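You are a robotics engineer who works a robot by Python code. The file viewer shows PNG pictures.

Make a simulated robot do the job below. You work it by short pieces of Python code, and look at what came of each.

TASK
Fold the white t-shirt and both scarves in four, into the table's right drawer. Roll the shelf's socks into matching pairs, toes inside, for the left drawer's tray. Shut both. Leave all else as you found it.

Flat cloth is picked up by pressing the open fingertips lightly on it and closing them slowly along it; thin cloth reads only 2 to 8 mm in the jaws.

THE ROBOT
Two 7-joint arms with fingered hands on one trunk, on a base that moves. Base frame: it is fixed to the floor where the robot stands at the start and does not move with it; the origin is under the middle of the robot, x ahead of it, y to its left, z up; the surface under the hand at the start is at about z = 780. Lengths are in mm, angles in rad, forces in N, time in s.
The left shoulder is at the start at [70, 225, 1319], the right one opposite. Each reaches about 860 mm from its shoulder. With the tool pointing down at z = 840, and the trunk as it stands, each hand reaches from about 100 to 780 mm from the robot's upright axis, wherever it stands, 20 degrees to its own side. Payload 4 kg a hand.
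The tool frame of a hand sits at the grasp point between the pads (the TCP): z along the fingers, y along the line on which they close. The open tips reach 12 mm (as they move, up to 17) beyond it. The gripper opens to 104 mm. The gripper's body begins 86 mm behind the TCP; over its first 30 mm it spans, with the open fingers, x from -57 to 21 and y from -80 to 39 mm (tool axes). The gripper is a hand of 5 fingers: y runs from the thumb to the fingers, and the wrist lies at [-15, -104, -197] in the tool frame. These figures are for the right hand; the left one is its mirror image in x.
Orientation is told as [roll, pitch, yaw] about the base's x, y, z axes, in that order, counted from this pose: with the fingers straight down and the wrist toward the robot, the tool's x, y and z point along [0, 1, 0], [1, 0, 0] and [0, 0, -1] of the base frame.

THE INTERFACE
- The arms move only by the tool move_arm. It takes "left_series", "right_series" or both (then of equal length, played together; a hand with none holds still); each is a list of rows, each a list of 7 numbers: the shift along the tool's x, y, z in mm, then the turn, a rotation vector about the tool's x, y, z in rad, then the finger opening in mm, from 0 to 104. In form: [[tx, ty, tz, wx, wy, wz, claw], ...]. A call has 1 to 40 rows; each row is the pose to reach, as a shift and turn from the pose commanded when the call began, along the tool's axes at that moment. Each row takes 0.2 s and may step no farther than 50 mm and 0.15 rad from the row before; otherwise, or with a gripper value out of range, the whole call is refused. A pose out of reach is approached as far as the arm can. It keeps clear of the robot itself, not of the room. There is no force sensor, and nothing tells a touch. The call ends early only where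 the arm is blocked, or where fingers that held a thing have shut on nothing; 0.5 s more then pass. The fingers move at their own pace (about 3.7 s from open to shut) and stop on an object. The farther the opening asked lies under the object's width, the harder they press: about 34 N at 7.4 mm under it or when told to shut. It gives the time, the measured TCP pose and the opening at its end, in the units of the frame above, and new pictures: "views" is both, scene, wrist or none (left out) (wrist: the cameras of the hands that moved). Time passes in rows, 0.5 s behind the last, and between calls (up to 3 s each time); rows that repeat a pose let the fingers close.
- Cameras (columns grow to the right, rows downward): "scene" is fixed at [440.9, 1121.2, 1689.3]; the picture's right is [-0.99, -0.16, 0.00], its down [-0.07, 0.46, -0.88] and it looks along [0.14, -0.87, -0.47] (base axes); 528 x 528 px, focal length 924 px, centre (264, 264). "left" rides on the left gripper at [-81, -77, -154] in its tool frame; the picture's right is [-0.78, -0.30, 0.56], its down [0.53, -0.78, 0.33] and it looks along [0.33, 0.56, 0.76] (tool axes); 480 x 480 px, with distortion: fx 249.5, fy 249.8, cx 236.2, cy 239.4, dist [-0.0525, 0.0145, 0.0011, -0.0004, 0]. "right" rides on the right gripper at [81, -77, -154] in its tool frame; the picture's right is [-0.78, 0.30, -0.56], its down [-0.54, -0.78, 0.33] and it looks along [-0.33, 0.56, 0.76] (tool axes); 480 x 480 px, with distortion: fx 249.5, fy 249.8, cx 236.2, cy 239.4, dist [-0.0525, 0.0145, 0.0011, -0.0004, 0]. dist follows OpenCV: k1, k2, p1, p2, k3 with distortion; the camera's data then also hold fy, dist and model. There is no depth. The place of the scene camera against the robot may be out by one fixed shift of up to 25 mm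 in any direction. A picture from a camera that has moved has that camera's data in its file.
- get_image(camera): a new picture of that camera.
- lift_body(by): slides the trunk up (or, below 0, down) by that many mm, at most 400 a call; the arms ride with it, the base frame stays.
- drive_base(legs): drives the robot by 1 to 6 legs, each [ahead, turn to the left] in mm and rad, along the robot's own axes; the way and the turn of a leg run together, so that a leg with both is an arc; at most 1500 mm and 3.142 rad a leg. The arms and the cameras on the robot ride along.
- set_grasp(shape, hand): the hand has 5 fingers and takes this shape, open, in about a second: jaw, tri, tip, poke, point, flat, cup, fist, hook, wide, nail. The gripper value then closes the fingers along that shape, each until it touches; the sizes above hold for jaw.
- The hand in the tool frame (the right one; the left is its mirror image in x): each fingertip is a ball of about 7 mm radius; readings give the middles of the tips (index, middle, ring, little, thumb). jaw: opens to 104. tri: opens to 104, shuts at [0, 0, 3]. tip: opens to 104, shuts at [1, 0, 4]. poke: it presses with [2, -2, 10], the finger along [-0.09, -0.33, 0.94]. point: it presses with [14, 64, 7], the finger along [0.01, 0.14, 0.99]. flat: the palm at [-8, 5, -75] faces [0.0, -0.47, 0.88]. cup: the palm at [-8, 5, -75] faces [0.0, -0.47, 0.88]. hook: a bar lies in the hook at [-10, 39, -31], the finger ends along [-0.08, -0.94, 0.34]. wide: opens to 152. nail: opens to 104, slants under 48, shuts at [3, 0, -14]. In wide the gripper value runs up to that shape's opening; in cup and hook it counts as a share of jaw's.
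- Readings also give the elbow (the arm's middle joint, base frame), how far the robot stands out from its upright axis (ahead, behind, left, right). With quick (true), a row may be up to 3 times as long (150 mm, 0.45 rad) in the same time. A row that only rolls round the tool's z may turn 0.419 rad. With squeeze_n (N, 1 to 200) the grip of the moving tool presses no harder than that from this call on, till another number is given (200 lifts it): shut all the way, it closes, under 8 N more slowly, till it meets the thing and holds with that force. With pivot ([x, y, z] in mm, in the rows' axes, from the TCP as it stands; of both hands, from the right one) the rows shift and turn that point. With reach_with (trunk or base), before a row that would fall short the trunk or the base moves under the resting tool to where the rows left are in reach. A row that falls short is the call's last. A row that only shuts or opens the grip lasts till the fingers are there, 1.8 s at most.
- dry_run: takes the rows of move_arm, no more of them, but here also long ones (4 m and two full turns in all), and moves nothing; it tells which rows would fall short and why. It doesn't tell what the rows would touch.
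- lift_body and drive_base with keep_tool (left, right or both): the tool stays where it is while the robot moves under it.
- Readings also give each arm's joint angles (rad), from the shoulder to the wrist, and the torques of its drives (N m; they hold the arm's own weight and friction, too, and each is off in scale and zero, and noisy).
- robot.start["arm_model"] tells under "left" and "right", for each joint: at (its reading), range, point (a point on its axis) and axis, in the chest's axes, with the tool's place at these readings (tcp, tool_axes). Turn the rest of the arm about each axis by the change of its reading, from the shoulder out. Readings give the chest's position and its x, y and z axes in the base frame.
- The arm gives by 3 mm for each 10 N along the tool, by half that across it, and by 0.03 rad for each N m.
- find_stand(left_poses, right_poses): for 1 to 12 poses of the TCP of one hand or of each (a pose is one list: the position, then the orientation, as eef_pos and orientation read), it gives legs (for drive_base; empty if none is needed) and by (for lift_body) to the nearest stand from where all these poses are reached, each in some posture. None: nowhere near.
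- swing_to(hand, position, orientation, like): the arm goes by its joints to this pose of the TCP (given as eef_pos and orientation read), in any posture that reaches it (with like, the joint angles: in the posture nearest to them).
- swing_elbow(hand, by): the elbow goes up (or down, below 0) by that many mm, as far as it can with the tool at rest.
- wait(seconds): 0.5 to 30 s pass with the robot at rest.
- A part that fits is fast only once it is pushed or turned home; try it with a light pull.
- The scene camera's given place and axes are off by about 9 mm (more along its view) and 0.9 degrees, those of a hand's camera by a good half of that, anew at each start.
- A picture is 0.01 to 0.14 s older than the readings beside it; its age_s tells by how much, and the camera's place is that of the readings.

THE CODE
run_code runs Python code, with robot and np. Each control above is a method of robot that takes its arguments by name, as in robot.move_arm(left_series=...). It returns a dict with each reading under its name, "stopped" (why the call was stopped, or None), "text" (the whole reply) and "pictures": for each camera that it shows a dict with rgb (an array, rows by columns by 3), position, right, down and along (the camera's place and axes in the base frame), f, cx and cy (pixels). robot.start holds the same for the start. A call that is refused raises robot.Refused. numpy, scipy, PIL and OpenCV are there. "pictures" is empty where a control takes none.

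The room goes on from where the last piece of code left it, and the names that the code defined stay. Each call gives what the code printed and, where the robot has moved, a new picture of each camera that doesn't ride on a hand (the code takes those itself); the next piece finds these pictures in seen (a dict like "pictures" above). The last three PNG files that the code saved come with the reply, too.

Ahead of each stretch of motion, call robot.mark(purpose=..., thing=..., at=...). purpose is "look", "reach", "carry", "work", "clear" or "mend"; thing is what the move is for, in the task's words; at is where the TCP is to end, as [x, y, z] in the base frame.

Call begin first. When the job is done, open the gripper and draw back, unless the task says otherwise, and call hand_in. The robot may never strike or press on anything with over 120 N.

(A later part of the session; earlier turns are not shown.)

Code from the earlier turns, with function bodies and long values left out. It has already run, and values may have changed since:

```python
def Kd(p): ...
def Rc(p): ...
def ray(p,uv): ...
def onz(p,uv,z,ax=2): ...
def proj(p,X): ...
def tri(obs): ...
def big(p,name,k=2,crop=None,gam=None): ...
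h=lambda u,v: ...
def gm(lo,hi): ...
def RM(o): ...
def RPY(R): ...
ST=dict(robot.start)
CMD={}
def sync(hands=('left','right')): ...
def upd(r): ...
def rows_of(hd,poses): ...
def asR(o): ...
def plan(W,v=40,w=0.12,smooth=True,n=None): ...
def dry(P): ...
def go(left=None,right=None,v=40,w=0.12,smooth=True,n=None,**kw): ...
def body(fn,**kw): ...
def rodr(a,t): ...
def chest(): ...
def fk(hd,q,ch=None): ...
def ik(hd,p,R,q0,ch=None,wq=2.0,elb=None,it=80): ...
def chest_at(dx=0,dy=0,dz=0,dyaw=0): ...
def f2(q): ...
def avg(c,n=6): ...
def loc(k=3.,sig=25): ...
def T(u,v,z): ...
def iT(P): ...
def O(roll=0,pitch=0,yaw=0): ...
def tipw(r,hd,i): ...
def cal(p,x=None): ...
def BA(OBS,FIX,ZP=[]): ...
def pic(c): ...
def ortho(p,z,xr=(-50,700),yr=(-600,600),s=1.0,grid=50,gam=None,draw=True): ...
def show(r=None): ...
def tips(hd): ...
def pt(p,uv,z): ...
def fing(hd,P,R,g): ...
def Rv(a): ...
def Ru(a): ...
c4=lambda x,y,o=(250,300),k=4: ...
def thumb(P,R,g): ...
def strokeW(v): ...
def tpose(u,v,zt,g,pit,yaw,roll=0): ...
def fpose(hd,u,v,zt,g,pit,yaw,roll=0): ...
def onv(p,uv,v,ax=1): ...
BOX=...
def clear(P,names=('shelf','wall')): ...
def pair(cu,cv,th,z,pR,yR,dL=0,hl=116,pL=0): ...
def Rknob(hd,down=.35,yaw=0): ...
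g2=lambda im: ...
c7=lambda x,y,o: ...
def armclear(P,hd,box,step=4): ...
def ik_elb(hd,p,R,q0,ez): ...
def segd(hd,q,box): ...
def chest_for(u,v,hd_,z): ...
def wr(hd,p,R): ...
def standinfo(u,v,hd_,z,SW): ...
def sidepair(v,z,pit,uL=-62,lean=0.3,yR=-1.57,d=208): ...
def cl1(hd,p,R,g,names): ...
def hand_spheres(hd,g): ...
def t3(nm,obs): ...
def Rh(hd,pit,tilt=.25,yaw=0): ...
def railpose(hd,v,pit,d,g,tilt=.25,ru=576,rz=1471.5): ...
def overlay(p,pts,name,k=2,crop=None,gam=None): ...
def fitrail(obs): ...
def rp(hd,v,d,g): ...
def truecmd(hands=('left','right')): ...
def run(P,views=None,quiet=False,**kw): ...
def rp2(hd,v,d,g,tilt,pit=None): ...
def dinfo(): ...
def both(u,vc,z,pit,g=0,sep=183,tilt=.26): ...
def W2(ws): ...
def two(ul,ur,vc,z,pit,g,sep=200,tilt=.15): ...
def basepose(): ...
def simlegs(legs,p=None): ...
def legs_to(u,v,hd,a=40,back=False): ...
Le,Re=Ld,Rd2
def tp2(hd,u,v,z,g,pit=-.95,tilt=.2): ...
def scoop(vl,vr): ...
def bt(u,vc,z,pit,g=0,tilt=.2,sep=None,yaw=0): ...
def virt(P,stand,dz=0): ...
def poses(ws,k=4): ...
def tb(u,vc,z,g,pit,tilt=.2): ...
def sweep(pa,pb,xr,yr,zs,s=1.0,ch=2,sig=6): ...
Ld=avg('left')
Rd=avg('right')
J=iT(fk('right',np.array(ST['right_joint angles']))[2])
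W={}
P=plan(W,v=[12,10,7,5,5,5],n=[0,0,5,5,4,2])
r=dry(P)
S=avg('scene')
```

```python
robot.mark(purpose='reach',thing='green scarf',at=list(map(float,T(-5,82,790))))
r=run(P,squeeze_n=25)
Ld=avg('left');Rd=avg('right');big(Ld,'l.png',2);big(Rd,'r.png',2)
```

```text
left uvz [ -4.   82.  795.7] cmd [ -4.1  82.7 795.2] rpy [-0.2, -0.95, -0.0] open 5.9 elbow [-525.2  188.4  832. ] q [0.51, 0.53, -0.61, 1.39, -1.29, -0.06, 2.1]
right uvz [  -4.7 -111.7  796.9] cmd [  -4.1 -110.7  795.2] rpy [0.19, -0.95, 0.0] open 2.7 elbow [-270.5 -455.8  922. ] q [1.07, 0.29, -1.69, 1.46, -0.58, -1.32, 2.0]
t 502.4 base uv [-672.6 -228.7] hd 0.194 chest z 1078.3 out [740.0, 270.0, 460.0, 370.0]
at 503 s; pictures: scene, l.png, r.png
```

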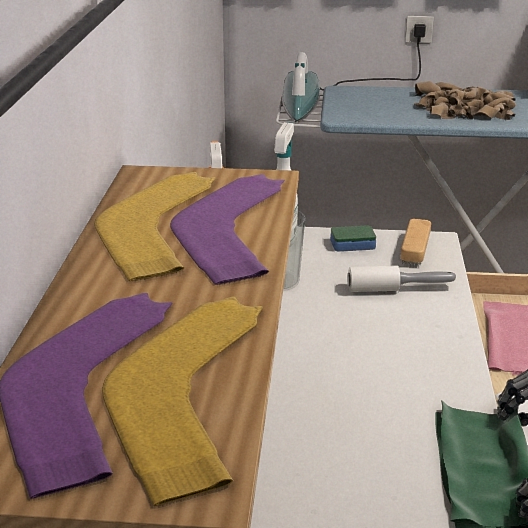

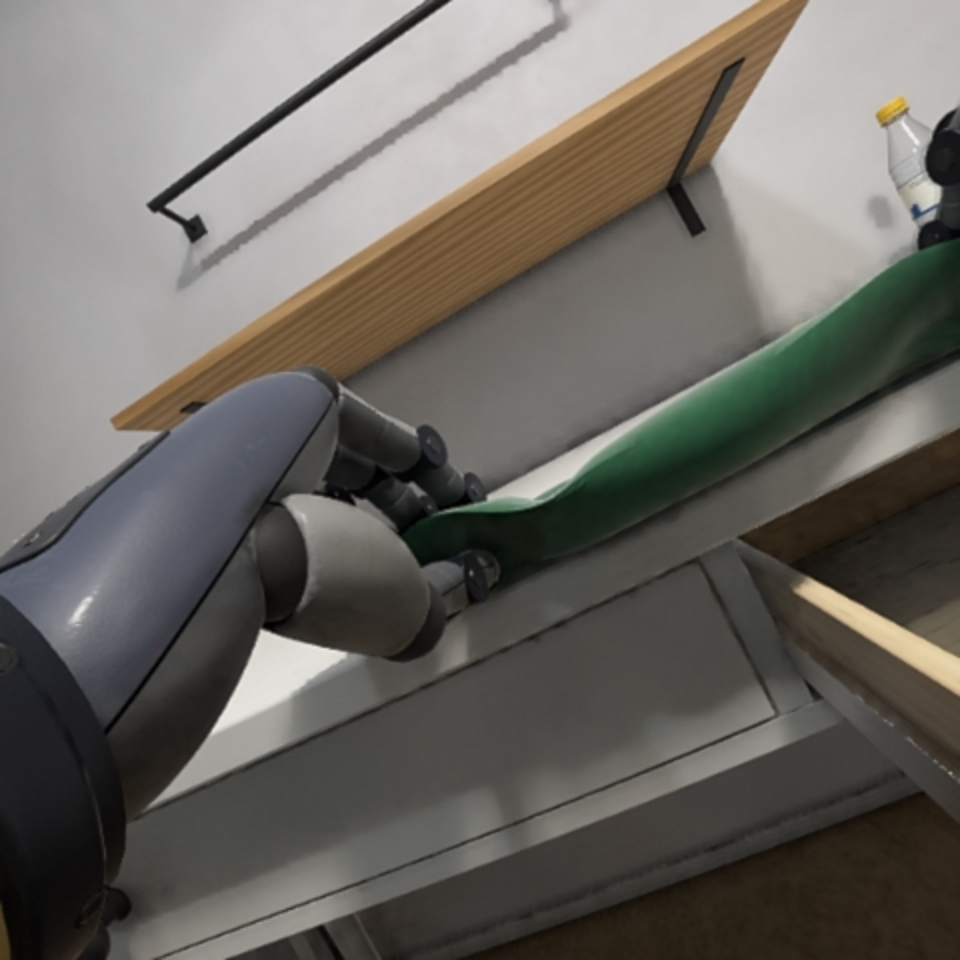

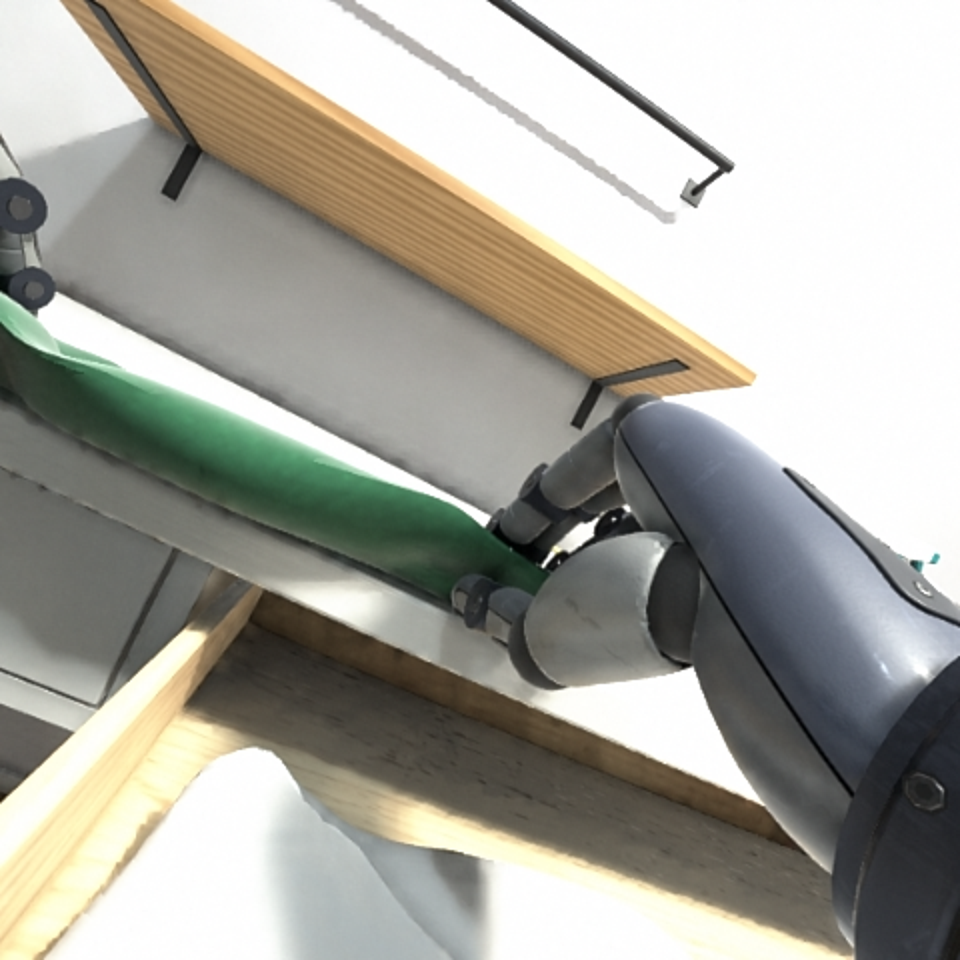

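```python
robot.mark(purpose='carry',thing='green scarf',at=list(map(float,T(-275,-469,702))))
sp=193.5
P=plan(W2([bt(-25,-16,850,-.8),bt(-125,-80,925,-.6,yaw=.3)]),v=[14,22],w=.09); r=dry(P);armclear(P,'right','frontR');armclear(P,'left','frontR')
if 'short' not in r['text']:
    r=run(P)
    if not r.get('early'): r=body('drive_base',legs=[[0,-.72]])
vc=-570
ws=[bt(-135,vc,870,-.55,yaw=-.05),bt(-145,vc,812,-.55),bt(-200,vc,770,-.45),bt(-248,vc,728,-.3),bt(-276,vc,700,-.14)]
BOX['sideR2']=([-340,-768,667],[0,-755,731])
P=plan(W2(ws),v=[20,14,14,14,9],w=.09); clear(P,('table','frontR','sideR2','floorR')); r=dry(P);armclear(P,'right','frontR',2);armclear(P,'left','frontR',2)
Ld=avg('left');Rd=avg('right');big(Ld,'l.png',2);big(Rd,'r.png',2)
```

```text
12 rows: every row is in reach
left fingertips at the last pose, as now bent (base frame): [[110.0, -5.0, 929.0], [104.0, 15.0, 925.0], [95.0, 29.0, 923.0], [84.0, 43.0, 931.0], [94.0, -2.0, 921.0]]
right fingertips at the last pose, as now bent (base frame): [[177.0, -175.0, 929.0], [181.0, -186.0, 926.0], [184.0, -203.0, 924.0], [185.0, -220.0, 931.0], [164.0, -180.0, 923.0]]
arm axis to frontR 151 last q [1.28, 0.56, -1.55, 1.98, -0.04, -1.27, 1.68]
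arm axis to frontR 219 last q [1.11, 0.94, -1.33, 2.03, -0.01, -0.91, 1.55]
left uvz [-154.5   12.1  923.9] cmd [-153.6   12.4  925. ] rpy [-0.2, -0.61, 0.3] open 5.9 elbow [-489.6  287.  1005.9] q [1.23, 0.9, -1.41, 2.3, 0.1, -1.35, 1.6]
right uvz [ -97.2 -173.1  925.8] cmd [ -96.4 -172.4  925. ] rpy [0.2, -0.6, 0.3] open 2.1 elbow [-274.7 -591.8 1020. ] q [1.34, 0.74, -1.5, 2.16, 0.15, -1.18, 1.58]
t 505.6 base uv [-672.6 -228.7] hd 0.194 chest z 1077.4 out [610.0, 270.0, 540.0, 500.0]
left uvz [-125.  -396.7  924.1] cmd [-125.  -396.7  924.1] rpy [-0.2, -0.6, -0.43] open 5.9 elbow [-192.1   31.7 1006. ] q [1.23, 0.89, -1.41, 2.3, 0.1, -1.35, 1.6]
right uvz [-205.7 -572.4  926. ] cmd [-205.7 -572.4  926. ] rpy [0.2, -0.6, -0.43] open 1.9 elbow [-618.  -766.3 1020. ] q [1.34, 0.74, -1.5, 2.16, 0.16, -1.17, 1.58]
t 508.1 base uv [-676.9 -229.9] hd -0.531 chest z 1077.5 out [610.0, 270.0, 540.0, 500.0]
clearance {'left-table': (129.5, 10, 9), 'left-frontR': (3.5, 25, 42), 'left-sideR2': (242.1, 25, 54), 'left-floorR': (11.9, 25, 9), 'right-table': (131.3, 11, 9), 'right-frontR': (3.5, 25, 42), 'right-sideR2': (27.3, 25, 31), 'right-floorR': (11.9, 25, 9), 'hands': (44.6, 2)}
25 rows: every row is in reach
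left fingertips at the last pose, as now bent (base frame): [[23.0, -502.0, 700.0], [22.0, -481.0, 695.0], [16.0, -465.0, 695.0], [15.0, -448.0, 704.0], [8.0, -495.0, 699.0]]
right fingertips at the last pose, as now bent (base frame): [[37.0, -683.0, 698.0], [35.0, -695.0, 695.0], [32.0, -712.0, 694.0], [33.0, -729.0, 704.0], [21.0, -684.0, 699.0]]
arm axis to frontR 137 last q [1.62, 0.8, -2.32, 1.66, 0.62, -0.09, 1.27]
arm axis to frontR 119 last q [0.82, 0.23, -1.49, 1.87, 0.04, -1.86, 1.99]
at 508 s; pictures: scene, l.png, r.png
```

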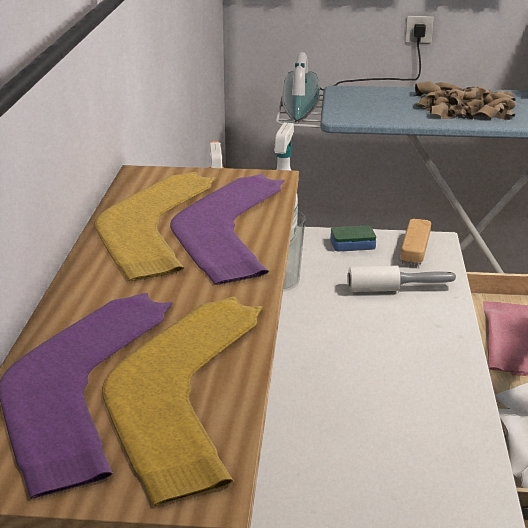

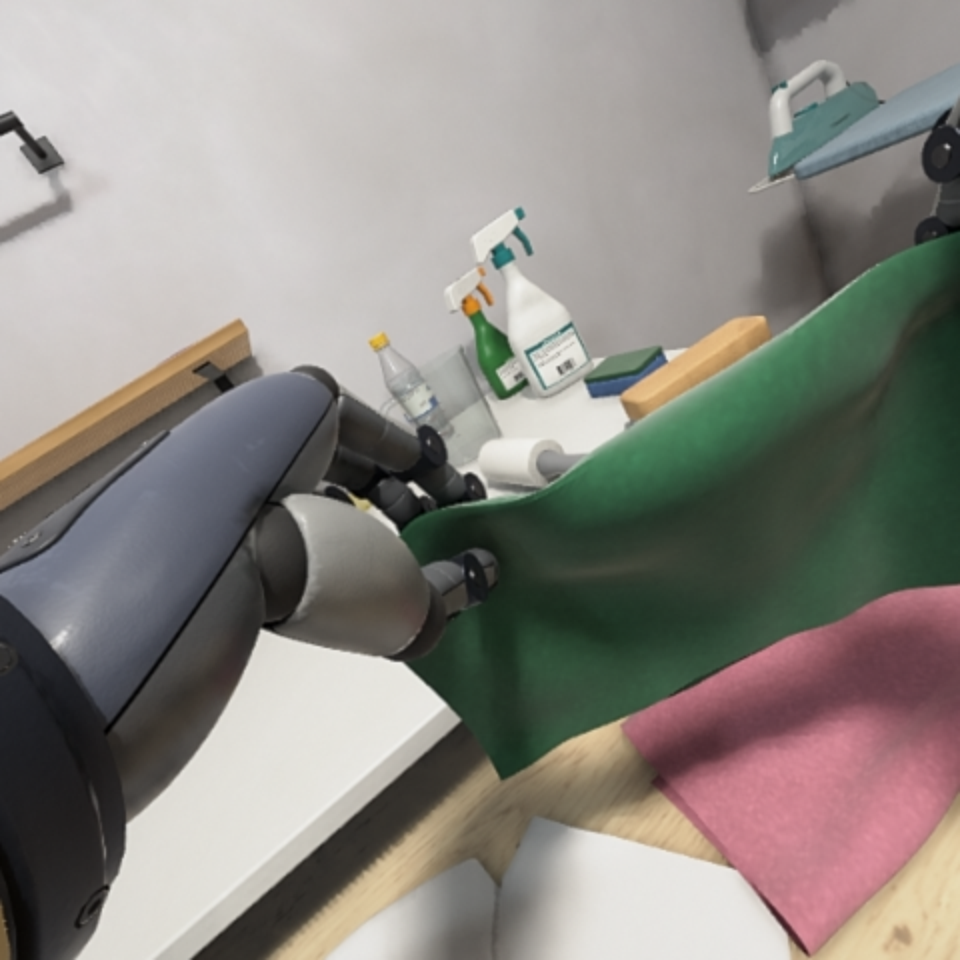

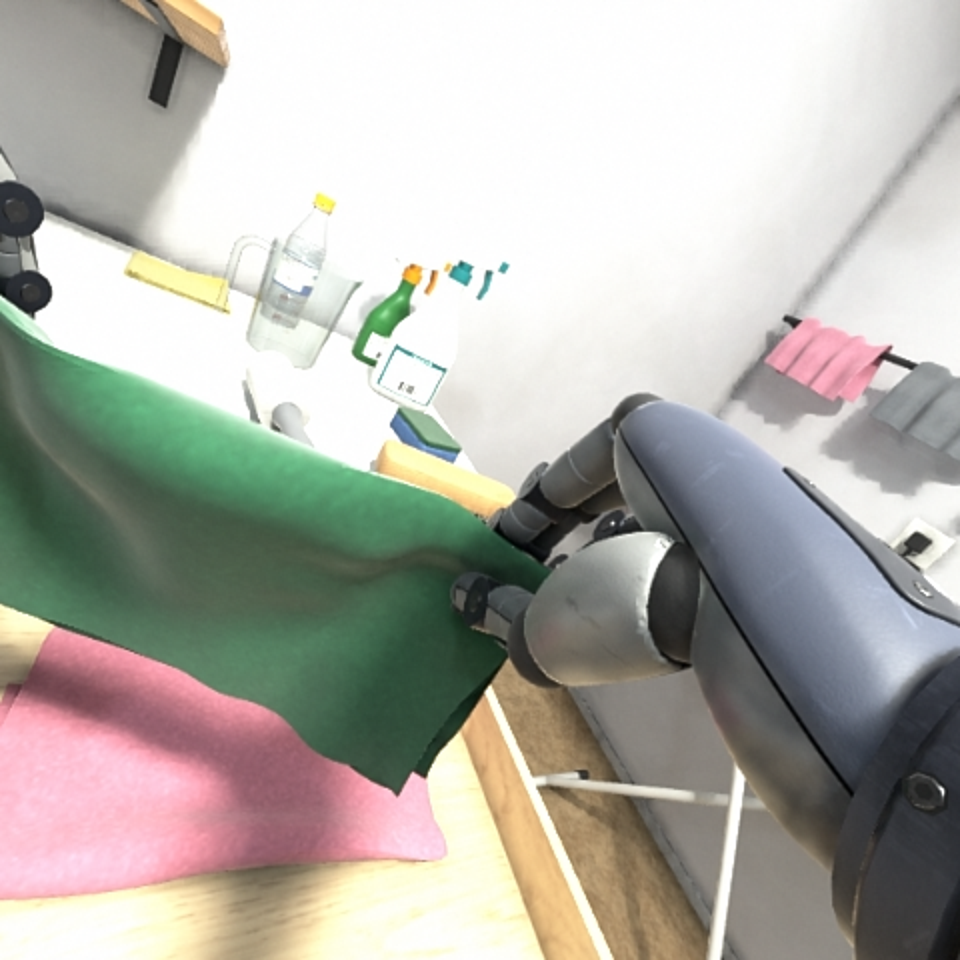

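```python
BOX['frontIn']=([-340,-760,667],[-328,-30,731]); BOX['frontR']=([-357,-770,667],[-336,-22,751])
vc=-572
ws=[bt(-130,vc,870,-.55,yaw=-.05),bt(-135,vc,815,-.55),bt(-185,vc,772,-.45),bt(-230,vc,730,-.3),bt(-256,vc,700,-.16),
    bt(-252,vc,700,-.12,26),bt(-258,vc,712,-.08,34),bt(-255,vc,745,-.08,36),bt(-235,vc,765,-.1,36)]
P=plan(W2(ws),v=[20,14,14,14,9,6,8,12,12],w=.09,n=[0,0,0,0,0,5,2,0,0]); clear(P,('table','frontR','frontIn','sideR2','floorR')); r=dry(P);armclear(P,'right','frontR',2);armclear(P,'left','frontR',2)
```

```text
clearance {'left-table': (122.2, 10, 9), 'left-frontR': (15.7, 24, 43), 'left-frontIn': (15.8, 25, 42), 'left-sideR2': (237.4, 24, 54), 'left-floorR': (10.7, 29, 36), 'right-table': (121.9, 11, 9), 'right-frontR': (15.7, 24, 43), 'right-frontIn': (15.8, 25, 42), 'right-sideR2': (25.5, 25, 31), 'right-floorR': (10.7, 29, 36), 'hands': (44.9, 2)}
37 rows: every row is in reach
left fingertips at the last pose, as now bent (base frame): [[64.0, -500.0, 764.0], [63.0, -480.0, 760.0], [57.0, -464.0, 759.0], [56.0, -447.0, 769.0], [49.0, -494.0, 764.0]]
right fingertips at the last pose, as now bent (base frame): [[78.0, -682.0, 762.0], [76.0, -694.0, 760.0], [73.0, -711.0, 759.0], [74.0, -728.0, 769.0], [62.0, -683.0, 764.0]]
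arm axis to frontR 125 last q [1.76, 0.73, -2.28, 1.61, 1.64, -0.22, 0.37]
arm axis to frontR 117 last q [0.94, 0.28, -1.35, 1.92, 0.21, -1.89, 1.88]
at 508 s; pictures: scene
```

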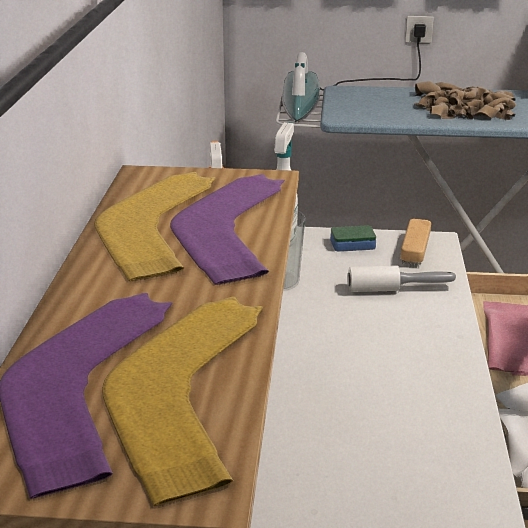

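```python
r=run(P)
Ld=avg('left');Rd=avg('right');big(Ld,'l.png',2);big(Rd,'r.png',2)
```

```text
left uvz [-235.4 -475.3  765.5] cmd [-235.  -475.2  765. ] rpy [-0.2, -0.1, 0.0] open 35.5 elbow [-236.4 -141.5  887. ] q [0.93, 0.28, -1.34, 1.93, 0.2, -1.89, 1.87]
right uvz [-235.5 -669.5  765. ] cmd [-235.  -668.7  765. ] rpy [0.2, -0.1, -0.0] open 35.0 elbow [-653.9 -777.6 1021. ] q [1.34, 0.86, -1.64, 1.61, 1.39, -0.56, 0.32]
t 518.3 base uv [-676.9 -230. ] hd -0.531 chest z 1076.2 out [670.0, 270.0, 360.0, 530.0]
at 518 s; pictures: scene, l.png, r.png
```

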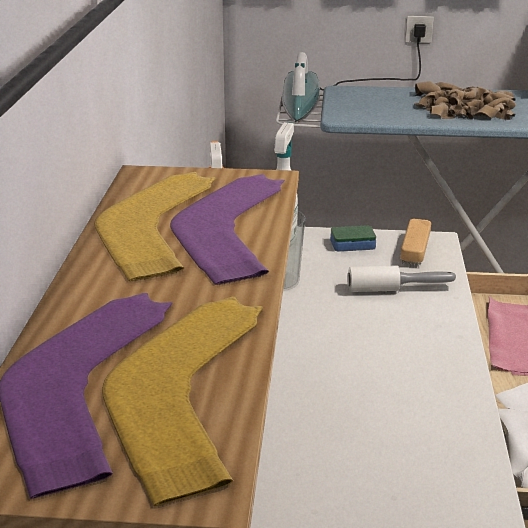

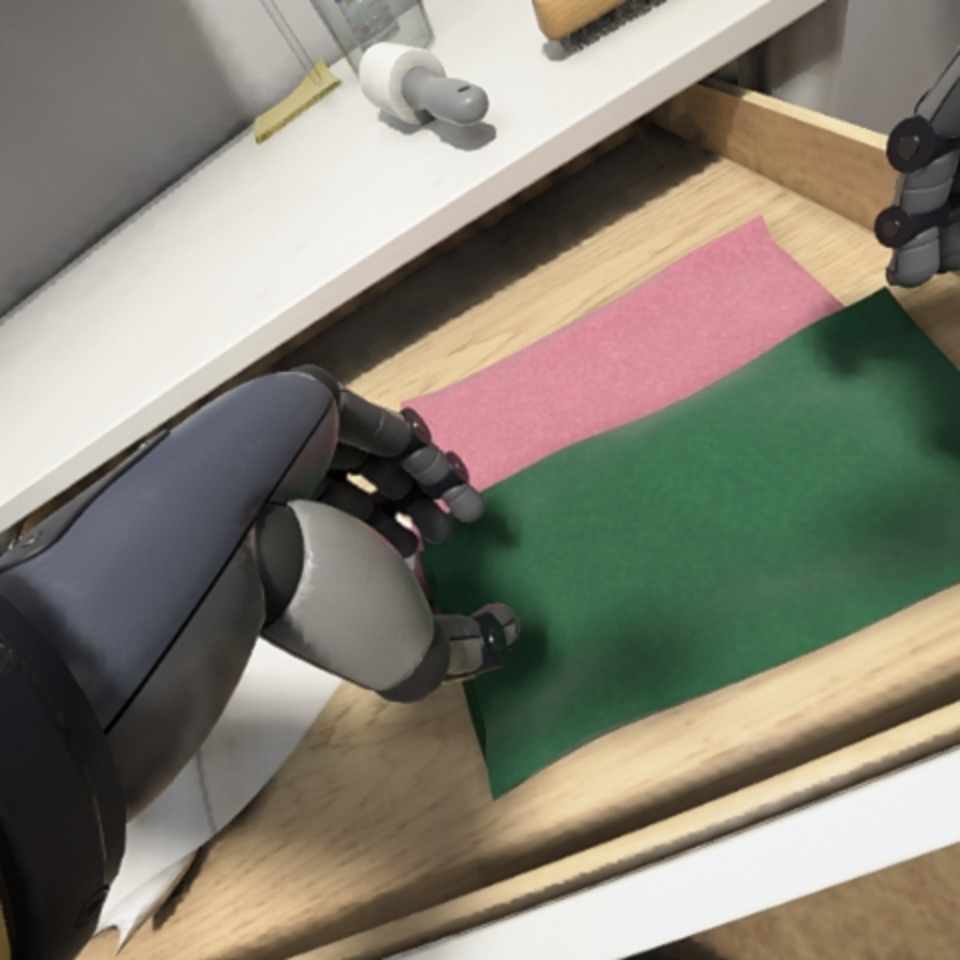

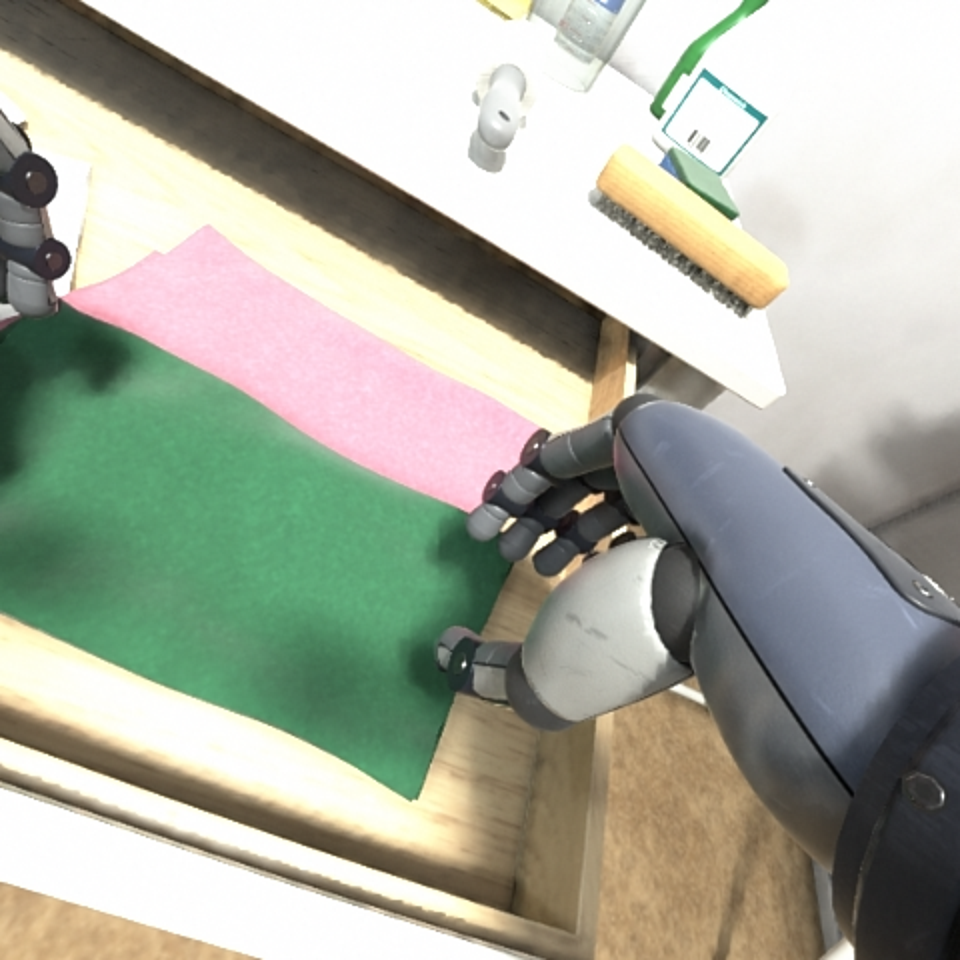

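```python
robot.mark(purpose='clear',thing='green scarf',at=list(map(float,T(-400,-490,700))))
Rq=O(0,-.9,-.1)
Wr=[(T(-270,-640,820),Rh('right',-.35,.15),25),(T(-385,-570,830),O(0,-.7,-.1),10),(T(-410,-520,770),Rq,0),(T(-392,-500,696),Rq,0)]
Wl=[(T(-215,-440,830),Rh('left',-.25,.15,-.15),45),(T(-190,-370,890),O(0,-.3,-.4),55),(T(-170,-320,920),O(0,-.3,-.5),60),(T(-170,-310,925),O(0,-.3,-.5),60)]
P=plan({'left':Wl,'right':Wr},v=[25,35,30,22],w=.12); clear(P,('frontR','frontIn','knobR','sideR2')); r=dry(P);armclear(P,'right','frontR',2);armclear(P,'left','frontR',2)
Pp={'right':P['right']+[(T(u,-500+(u+392)*.0,695),Rq,0) for u in np.linspace(-360,-8,10)]}; r2=dry(Pp)
if 'short' not in r['text']: r=run(P)
Ld=avg('left');big(Ld,'l.png',2)
```

```text
clearance {'left-frontR': (75.2, 1, 39), 'left-frontIn': (78.5, 1, 36), 'left-knobR': (119.0, 1, 39), 'left-sideR2': (278.7, 1, 0), 'right-frontR': (19.0, 14, 0), 'right-frontIn': (36.0, 14, 0), 'right-knobR': (72.8, 14, 3), 'right-sideR2': (74.1, 1, 27), 'hands': (51.3, 1)}
14 rows: every row is in reach
left fingertips at the last pose, as now bent (base frame): [[124.0, -337.0, 928.0], [132.0, -322.0, 929.0], [138.0, -307.0, 933.0], [142.0, -293.0, 945.0], [84.0, -313.0, 915.0]]
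right fingertips at the last pose, as now bent (base frame): [[-84.0, -523.0, 713.0], [-84.0, -540.0, 713.0], [-86.0, -557.0, 715.0], [-96.0, -570.0, 725.0], [-115.0, -529.0, 675.0]]
arm axis to frontR 207 last q [0.17, 0.95, -1.39, 2.15, -1.44, -0.94, 1.95]
arm axis to frontR 181 last q [1.19, 1.0, -1.13, 2.48, 0.59, -1.62, 1.32]
24 rows: right hand would fall short: row 22, 23, 24 (row 22: the arm would meet the other arm; short by 23.0 mm and 0.0 rad; the last pose is in reach with the trunk moved by 50.0 mm; with reach_with the robot looks for a place from which the rows are in reach)
right fingertips at the last pose, as now bent (base frame): [[299.0, -493.0, 712.0], [299.0, -510.0, 712.0], [296.0, -527.0, 714.0], [287.0, -541.0, 724.0], [267.0, -499.0, 674.0]]
left uvz [-170.4 -310.2  925.4] cmd [-170. -310.  925.] rpy [0.0, -0.3, -0.5] open 58.3 elbow [-203.7   64.7 1013. ] q [1.19, 1.0, -1.13, 2.48, 0.59, -1.63, 1.33]
right uvz [-391.8 -499.8  696.1] cmd [-392. -500.  696.] rpy [0.01, -0.9, -0.1] open 0.0 elbow [-819.7 -689.8  859. ] q [0.15, 0.9, -1.35, 2.07, -1.48, -0.91, 1.99]
t 521.5 base uv [-677. -230.] hd -0.531 chest z 1077.0 out [530.0, 270.0, 560.0, 540.0]
at 521 s; pictures: scene, l.png
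```

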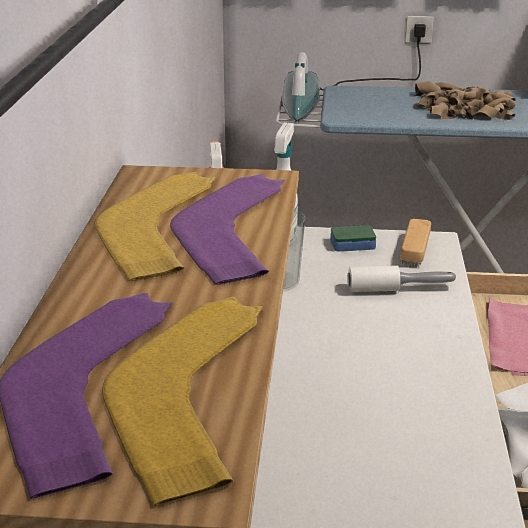

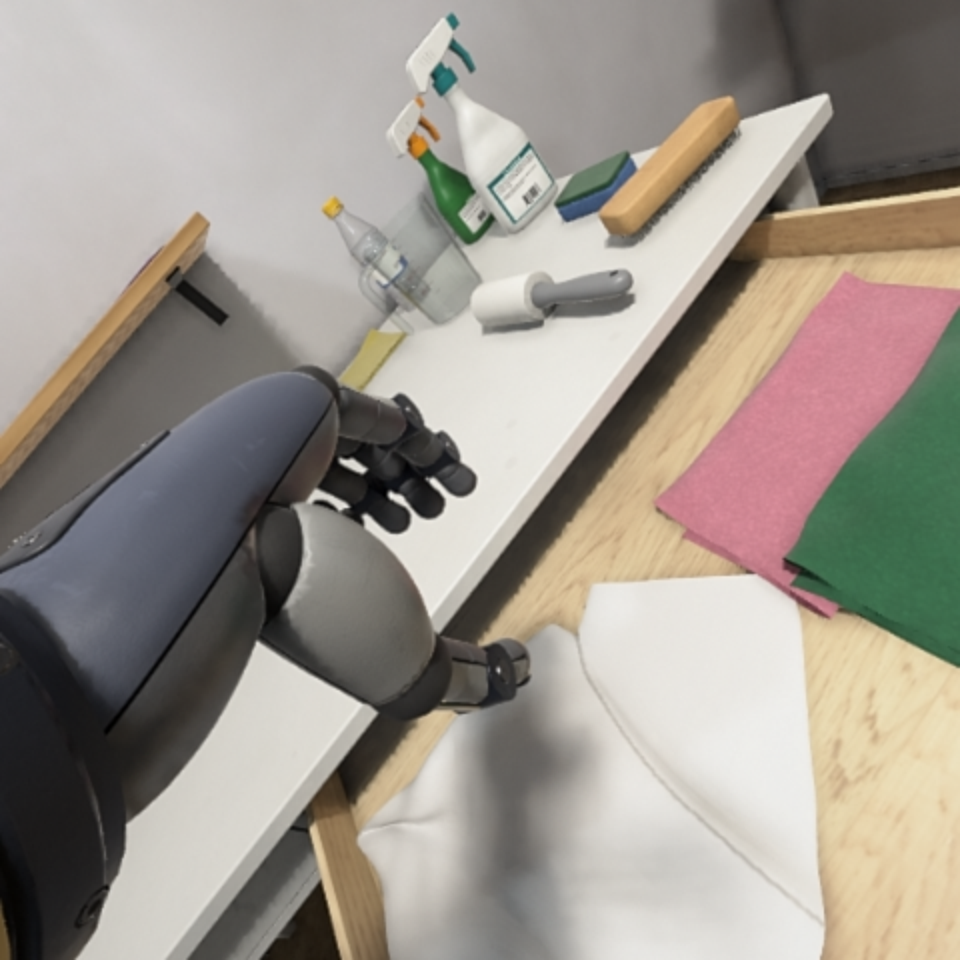

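```python
ortho(Ld,690,xr=(-340,40),yr=(-760,-20),s=1.3).save('ol.png')
robot.mark(purpose='work',thing='right drawer',at=list(map(float,T(-8,-500,695))))
Wr=[(T(-366,-500,696),None,None),(T(-35,-500,695),None,None),(T(-8,-500,694),None,None),(T(-50,-498,698),None,10),(T(-120,-490,800),O(0,-.8,-.3),40),(T(-150,-520,940),O(0,-.6,-.5),70)]
Wl=[(T(-160,-290,926),None,None),(T(-60,-190,935),O(0,-.5,-.45),66),(T(-55,-185,936),None,None),(None,None,None),(T(-40,-180,938),O(0,-.55,-.5),68),(T(-20,-190,940),O(0,-.6,-.5),70)]
P=plan({'left':Wl,'right':Wr},v=[9,24,10,22,35,40]); clear(P,('table',)); r=dry(P)
if 'short' not in r['text']: r=run(P)
Ld=avg('left');Rd=avg('right');big(Rd,'r.png',2)
```

```text
clearance {'left-table': (133.2, 29, 36), 'right-table': (17.1, 20, 4), 'hands': (147.0, 29)}
29 rows: every row is in reach
left fingertips at the last pose, as now bent (base frame): [[273.0, -210.0, 958.0], [280.0, -195.0, 958.0], [284.0, -179.0, 961.0], [286.0, -164.0, 973.0], [218.0, -179.0, 916.0]]
right fingertips at the last pose, as now bent (base frame): [[150.0, -527.0, 939.0], [140.0, -540.0, 938.0], [133.0, -557.0, 942.0], [122.0, -567.0, 954.0], [138.0, -529.0, 935.0]]
left uvz [ -20.4 -190.7  940.1] cmd [ -20. -190.  940.] rpy [0.0, -0.6, -0.5] open 67.5 elbow [-311.7  200.2 1074. ] q [0.99, 1.56, -1.11, 2.24, 0.31, -0.74, 1.34]
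right uvz [-150.8 -519.9  940.4] cmd [-150. -520.  940.] rpy [-0.0, -0.6, -0.5] open 71.6 elbow [-519.  -625.4  882. ] q [0.9, 0.16, -0.96, 1.93, -0.17, -1.57, 0.94]
t 527.9 base uv [-677.  -230.1] hd -0.531 chest z 1077.5 out [650.0, 270.0, 620.0, 330.0]
at 528 s; pictures: scene, ol.png, r.png
```

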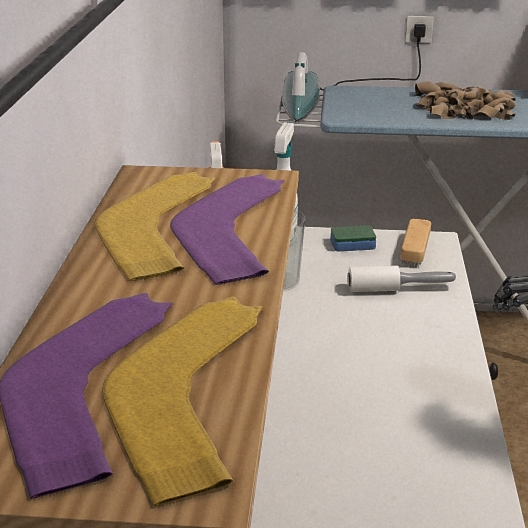

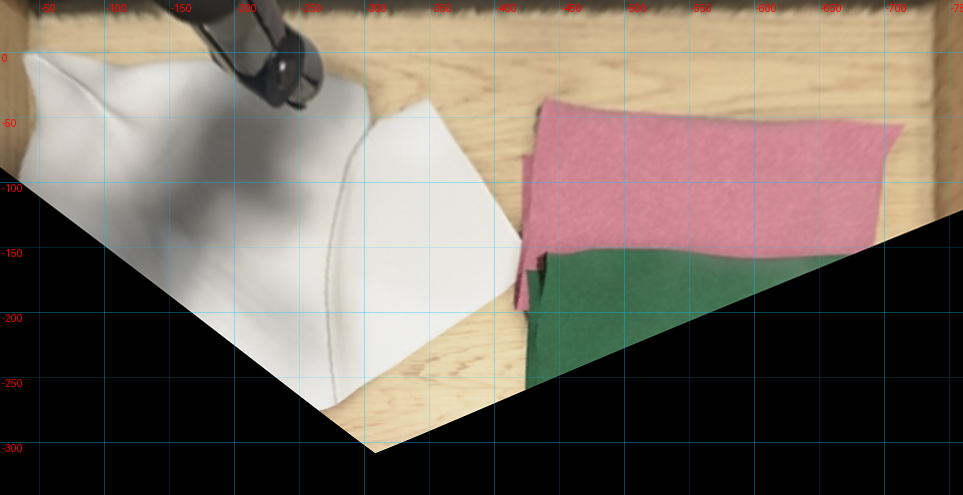

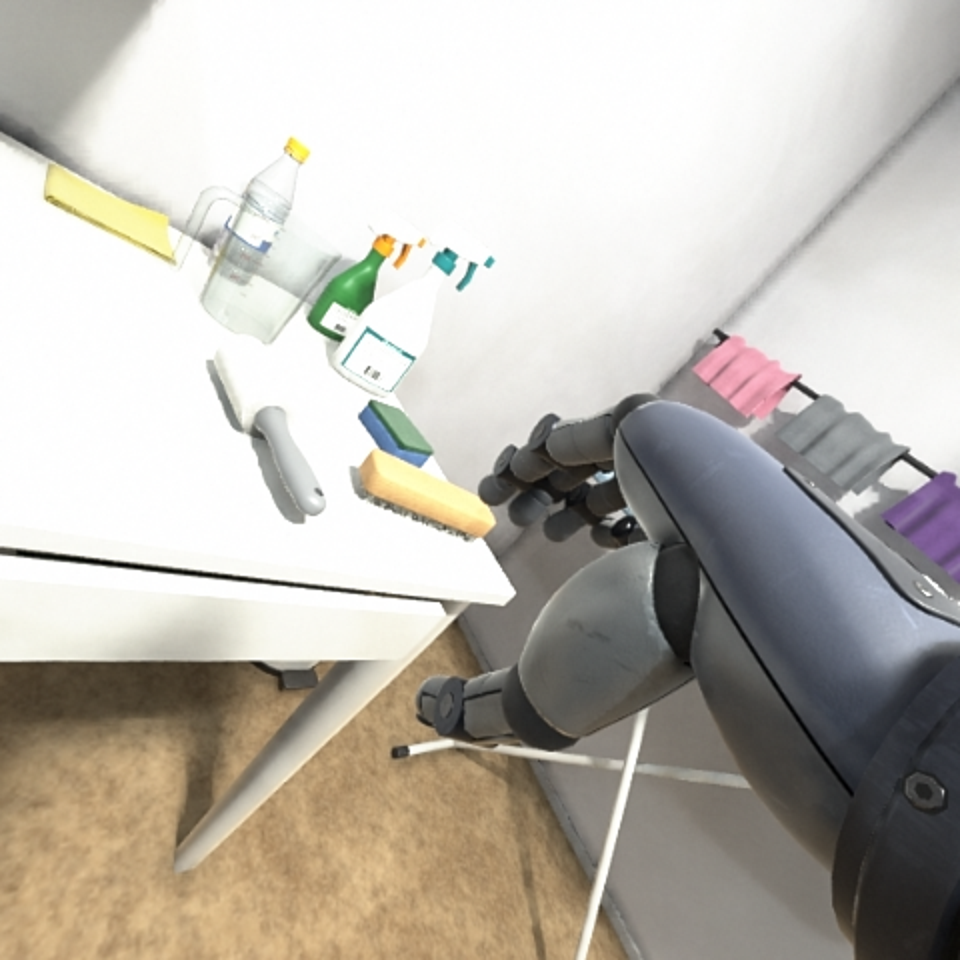

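```python
S=avg('scene',10); Ssock=S
ortho(S,1101,xr=(330,690),yr=(-420,520),s=1.5).save('o.png')
big(S,'s.png',4,crop=(0,280,290,528))
```

```text
at 528 s; pictures: o.png, s.png
```

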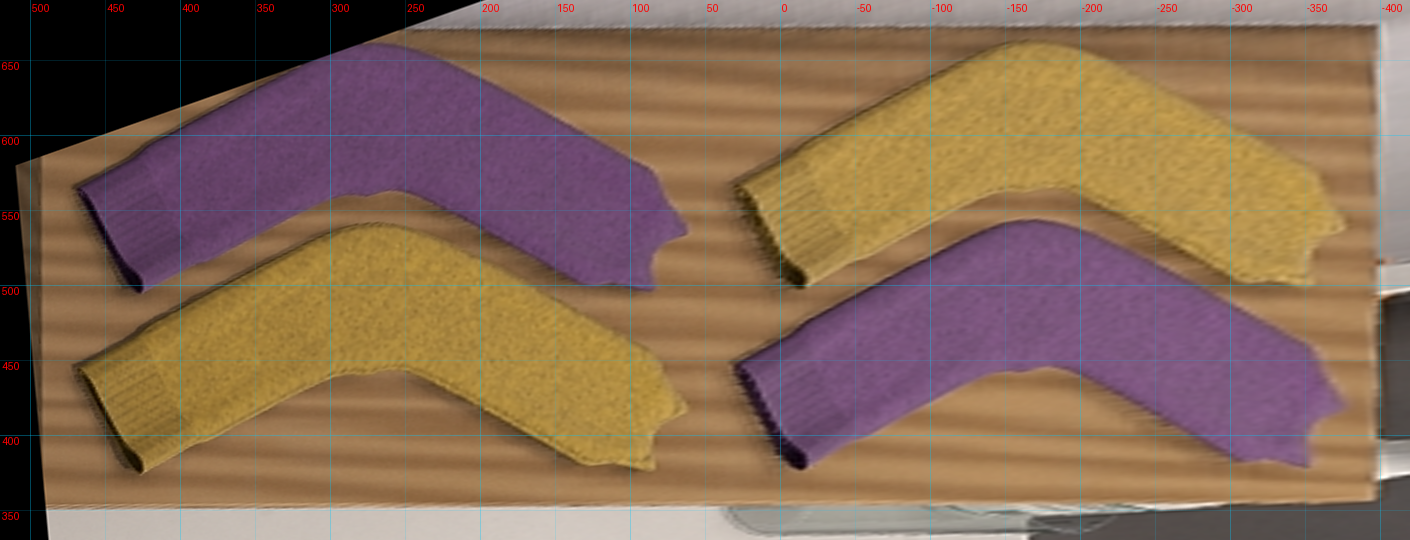

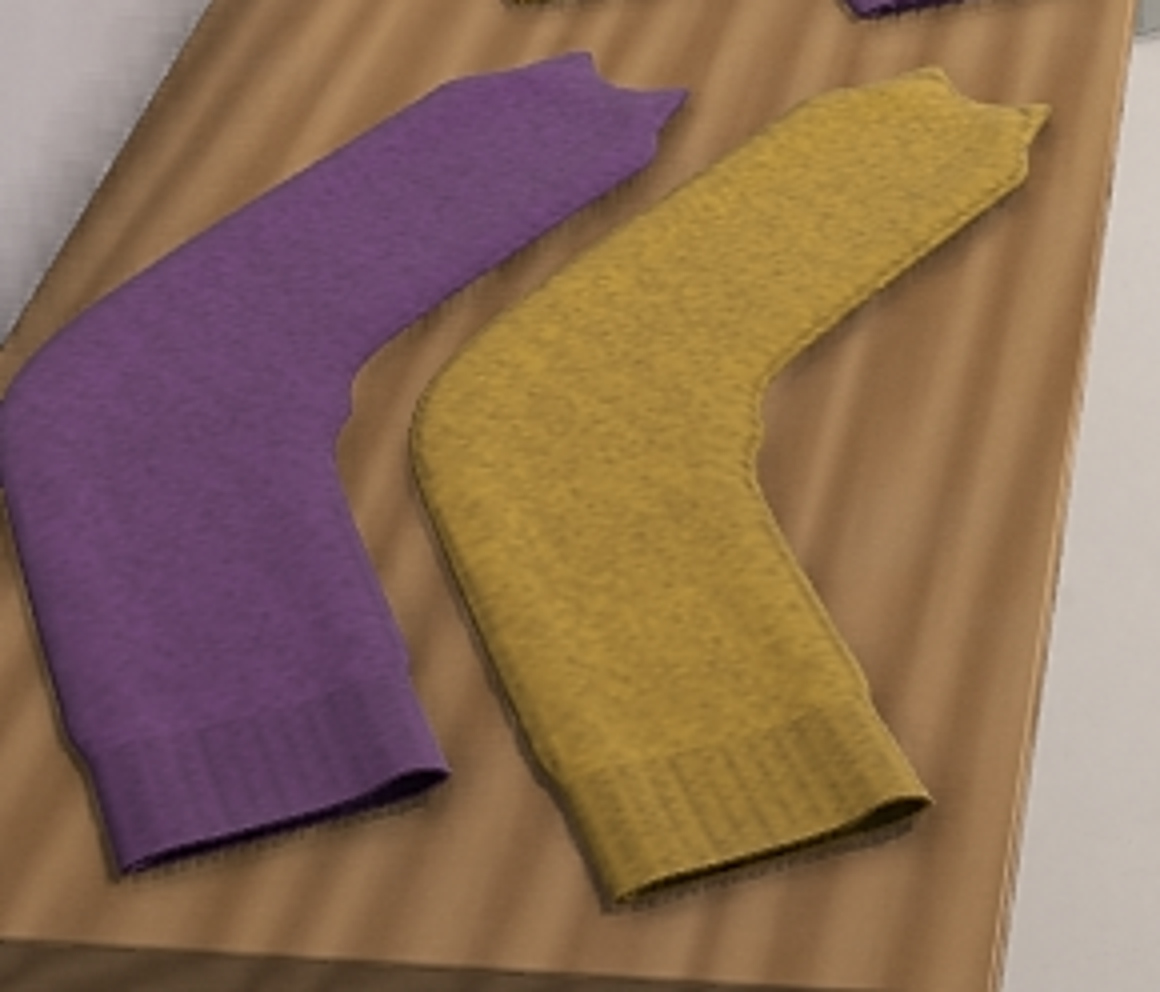

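```python
def hp(hd,u,v,z,pit,g,yaw=0,tilt=0): return (T(u,v,z),Rh(hd,pit,tilt,yaw),g)
def pair(u,vt,z,pit,g,yw=.2,ul=None,sep=305): return {'left':hp('left',u if ul is None else ul,vt+sep,z,pit,g,-yw),'right':hp('right',u,vt,z,pit,g,yw)}
def test(ws,st,cz):
    r=robot.dry_run(**{hd+'_series':rows_of(hd,ps) for hd,ps in virt(poses(ws,3),st,cz-ST['chest position'][2]).items()}); print(st,cz,[l[:150] for l in r['text'].split('\n') if 'fingertips' not in l])
def seq(vt): return [pair(400,vt,1200,-.6,0),pair(549,vt+15,1110,-.65,0,sep=285),pair(376,vt+15,1110,-.6,0,sep=285),pair(330,vt,1110,-.95,60),pair(350,vt,1110,-.95,0),pair(270,vt,1150,-.6,0),pair(290,vt,960,-.6,0),pair(160,vt,803,-.55,0),pair(125,vt,803,-.5,40)]
for st,cz in (((-265,45,.1),1330),((-265,45,.2),1330),((-280,45,.2),1300),((-290,150,.1),1330)): test(seq(108),st,cz)
for st,cz in (((-265,45,-.1),1330),((-265,45,-.2),1330),((-290,-60,-.1),1330)): test(seq(-327),st,cz)
```

```text
(-265, 45, 0.1) 1330 ['every row is in reach']
(-265, 45, 0.2) 1330 ['every row is in reach']
(-280, 45, 0.2) 1300 ['every row is in reach']
(-290, 150, 0.1) 1330 ['every row is in reach']
(-265, 45, -0.1) 1330 ['every row is in reach']
(-265, 45, -0.2) 1330 ['every row is in reach']
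(-290, -60, -0.1) 1330 ['every row is in reach']
at 528 s; pictures: scene
```

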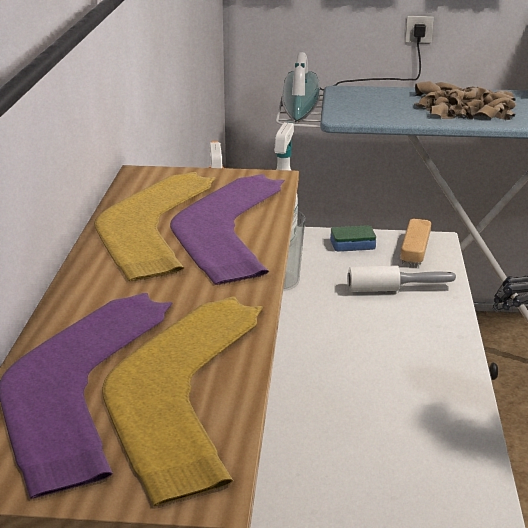

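```python
robot.mark(purpose='reach',thing='yellow sock',at=list(map(float,T(430,125,1110))))
r=body('lift_body',by=253)
r=body('drive_base',legs=legs_to(-275,45,.18))
Lf=avg('left');Rf=avg('right')
P=plan(W2([pair(415,125,1165,-.55,0,sep=285)]),v=25); clear(P,('shelf',)); r=dry(P)
if 'short' not in r['text']: r=run(P)
Ld=avg('left');Rd=avg('right');big(Ld,'l.png',2);big(Rd,'r.png',2)
```

```text
left uvz [ -20.  -190.9 1192.2] cmd [ -20.  -190.9 1192.2] rpy [-0.0, -0.6, -0.5] open 67.5 elbow [-310.7  200.2 1327. ] q [1.0, 1.56, -1.12, 2.24, 0.31, -0.74, 1.34]
right uvz [-150.2 -520.2 1191.8] cmd [-150.2 -520.2 1191.8] rpy [-0.0, -0.6, -0.5] open 71.6 elbow [-520.  -625.3 1134. ] q [0.89, 0.16, -0.97, 1.93, -0.18, -1.57, 0.95]
t 531.5 base uv [-677.  -230.1] hd -0.531 chest z 1330.8 out [650.0, 270.0, 620.0, 330.0]
[[40.0, 1.194], [416.534, 0.0], [40.0, -0.483]] [-275.    45.     0.2]
left uvz [ 204.5  493.9 1194.4] cmd [ 204.5  493.9 1194.4] rpy [0.0, -0.6, 0.2] open 68.2 elbow [-282.1  602.2 1336. ] q [0.97, 1.61, -1.14, 2.19, 0.28, -0.62, 1.38]
right uvz [ 316.   158.2 1195.5] cmd [ 316.   158.2 1195.5] rpy [-0.0, -0.6, 0.21] open 71.8 elbow [ 105.7 -139.4 1138. ] q [0.92, 0.1, -1.0, 1.87, -0.21, -1.59, 0.95]
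t 539.0 base uv [-266.9   39. ] hd 0.166 chest z 1333.1 out [640.0, 270.0, 600.0, 330.0]
clearance {'left-shelf': (51.3, 10, 36), 'right-shelf': (51.3, 10, 36), 'hands': (135.1, 8)}
10 rows: every row is in reach
left fingertips at the last pose, as now bent (base frame): [[670.0, 428.0, 1182.0], [671.0, 445.0, 1181.0], [672.0, 462.0, 1185.0], [668.0, 477.0, 1195.0], [598.0, 443.0, 1138.0]]
right fingertips at the last pose, as now bent (base frame): [[691.0, 171.0, 1183.0], [696.0, 154.0, 1183.0], [698.0, 137.0, 1187.0], [697.0, 122.0, 1199.0], [622.0, 145.0, 1139.0]]
left uvz [ 414.7  409.4 1162.5] cmd [ 415.  410. 1165.] rpy [0.01, -0.55, -0.19] open 0.0 elbow [ -77.7  560.5 1280. ] q [1.31, 0.94, -1.37, 1.43, 1.12, -0.35, 0.34]
right uvz [ 416.1  124.5 1164.3] cmd [ 415.  125. 1165.] rpy [-0.0, -0.55, 0.2] open 0.0 elbow [ 115.9 -164.3 1150. ] q [0.95, 0.17, -0.91, 1.61, -0.08, -1.3, 0.9]
t 542.3 base uv [-266.9   39. ] hd 0.166 chest z 1332.9 out [760.0, 270.0, 520.0, 360.0]
at 542 s; pictures: scene, l.png, r.png
```

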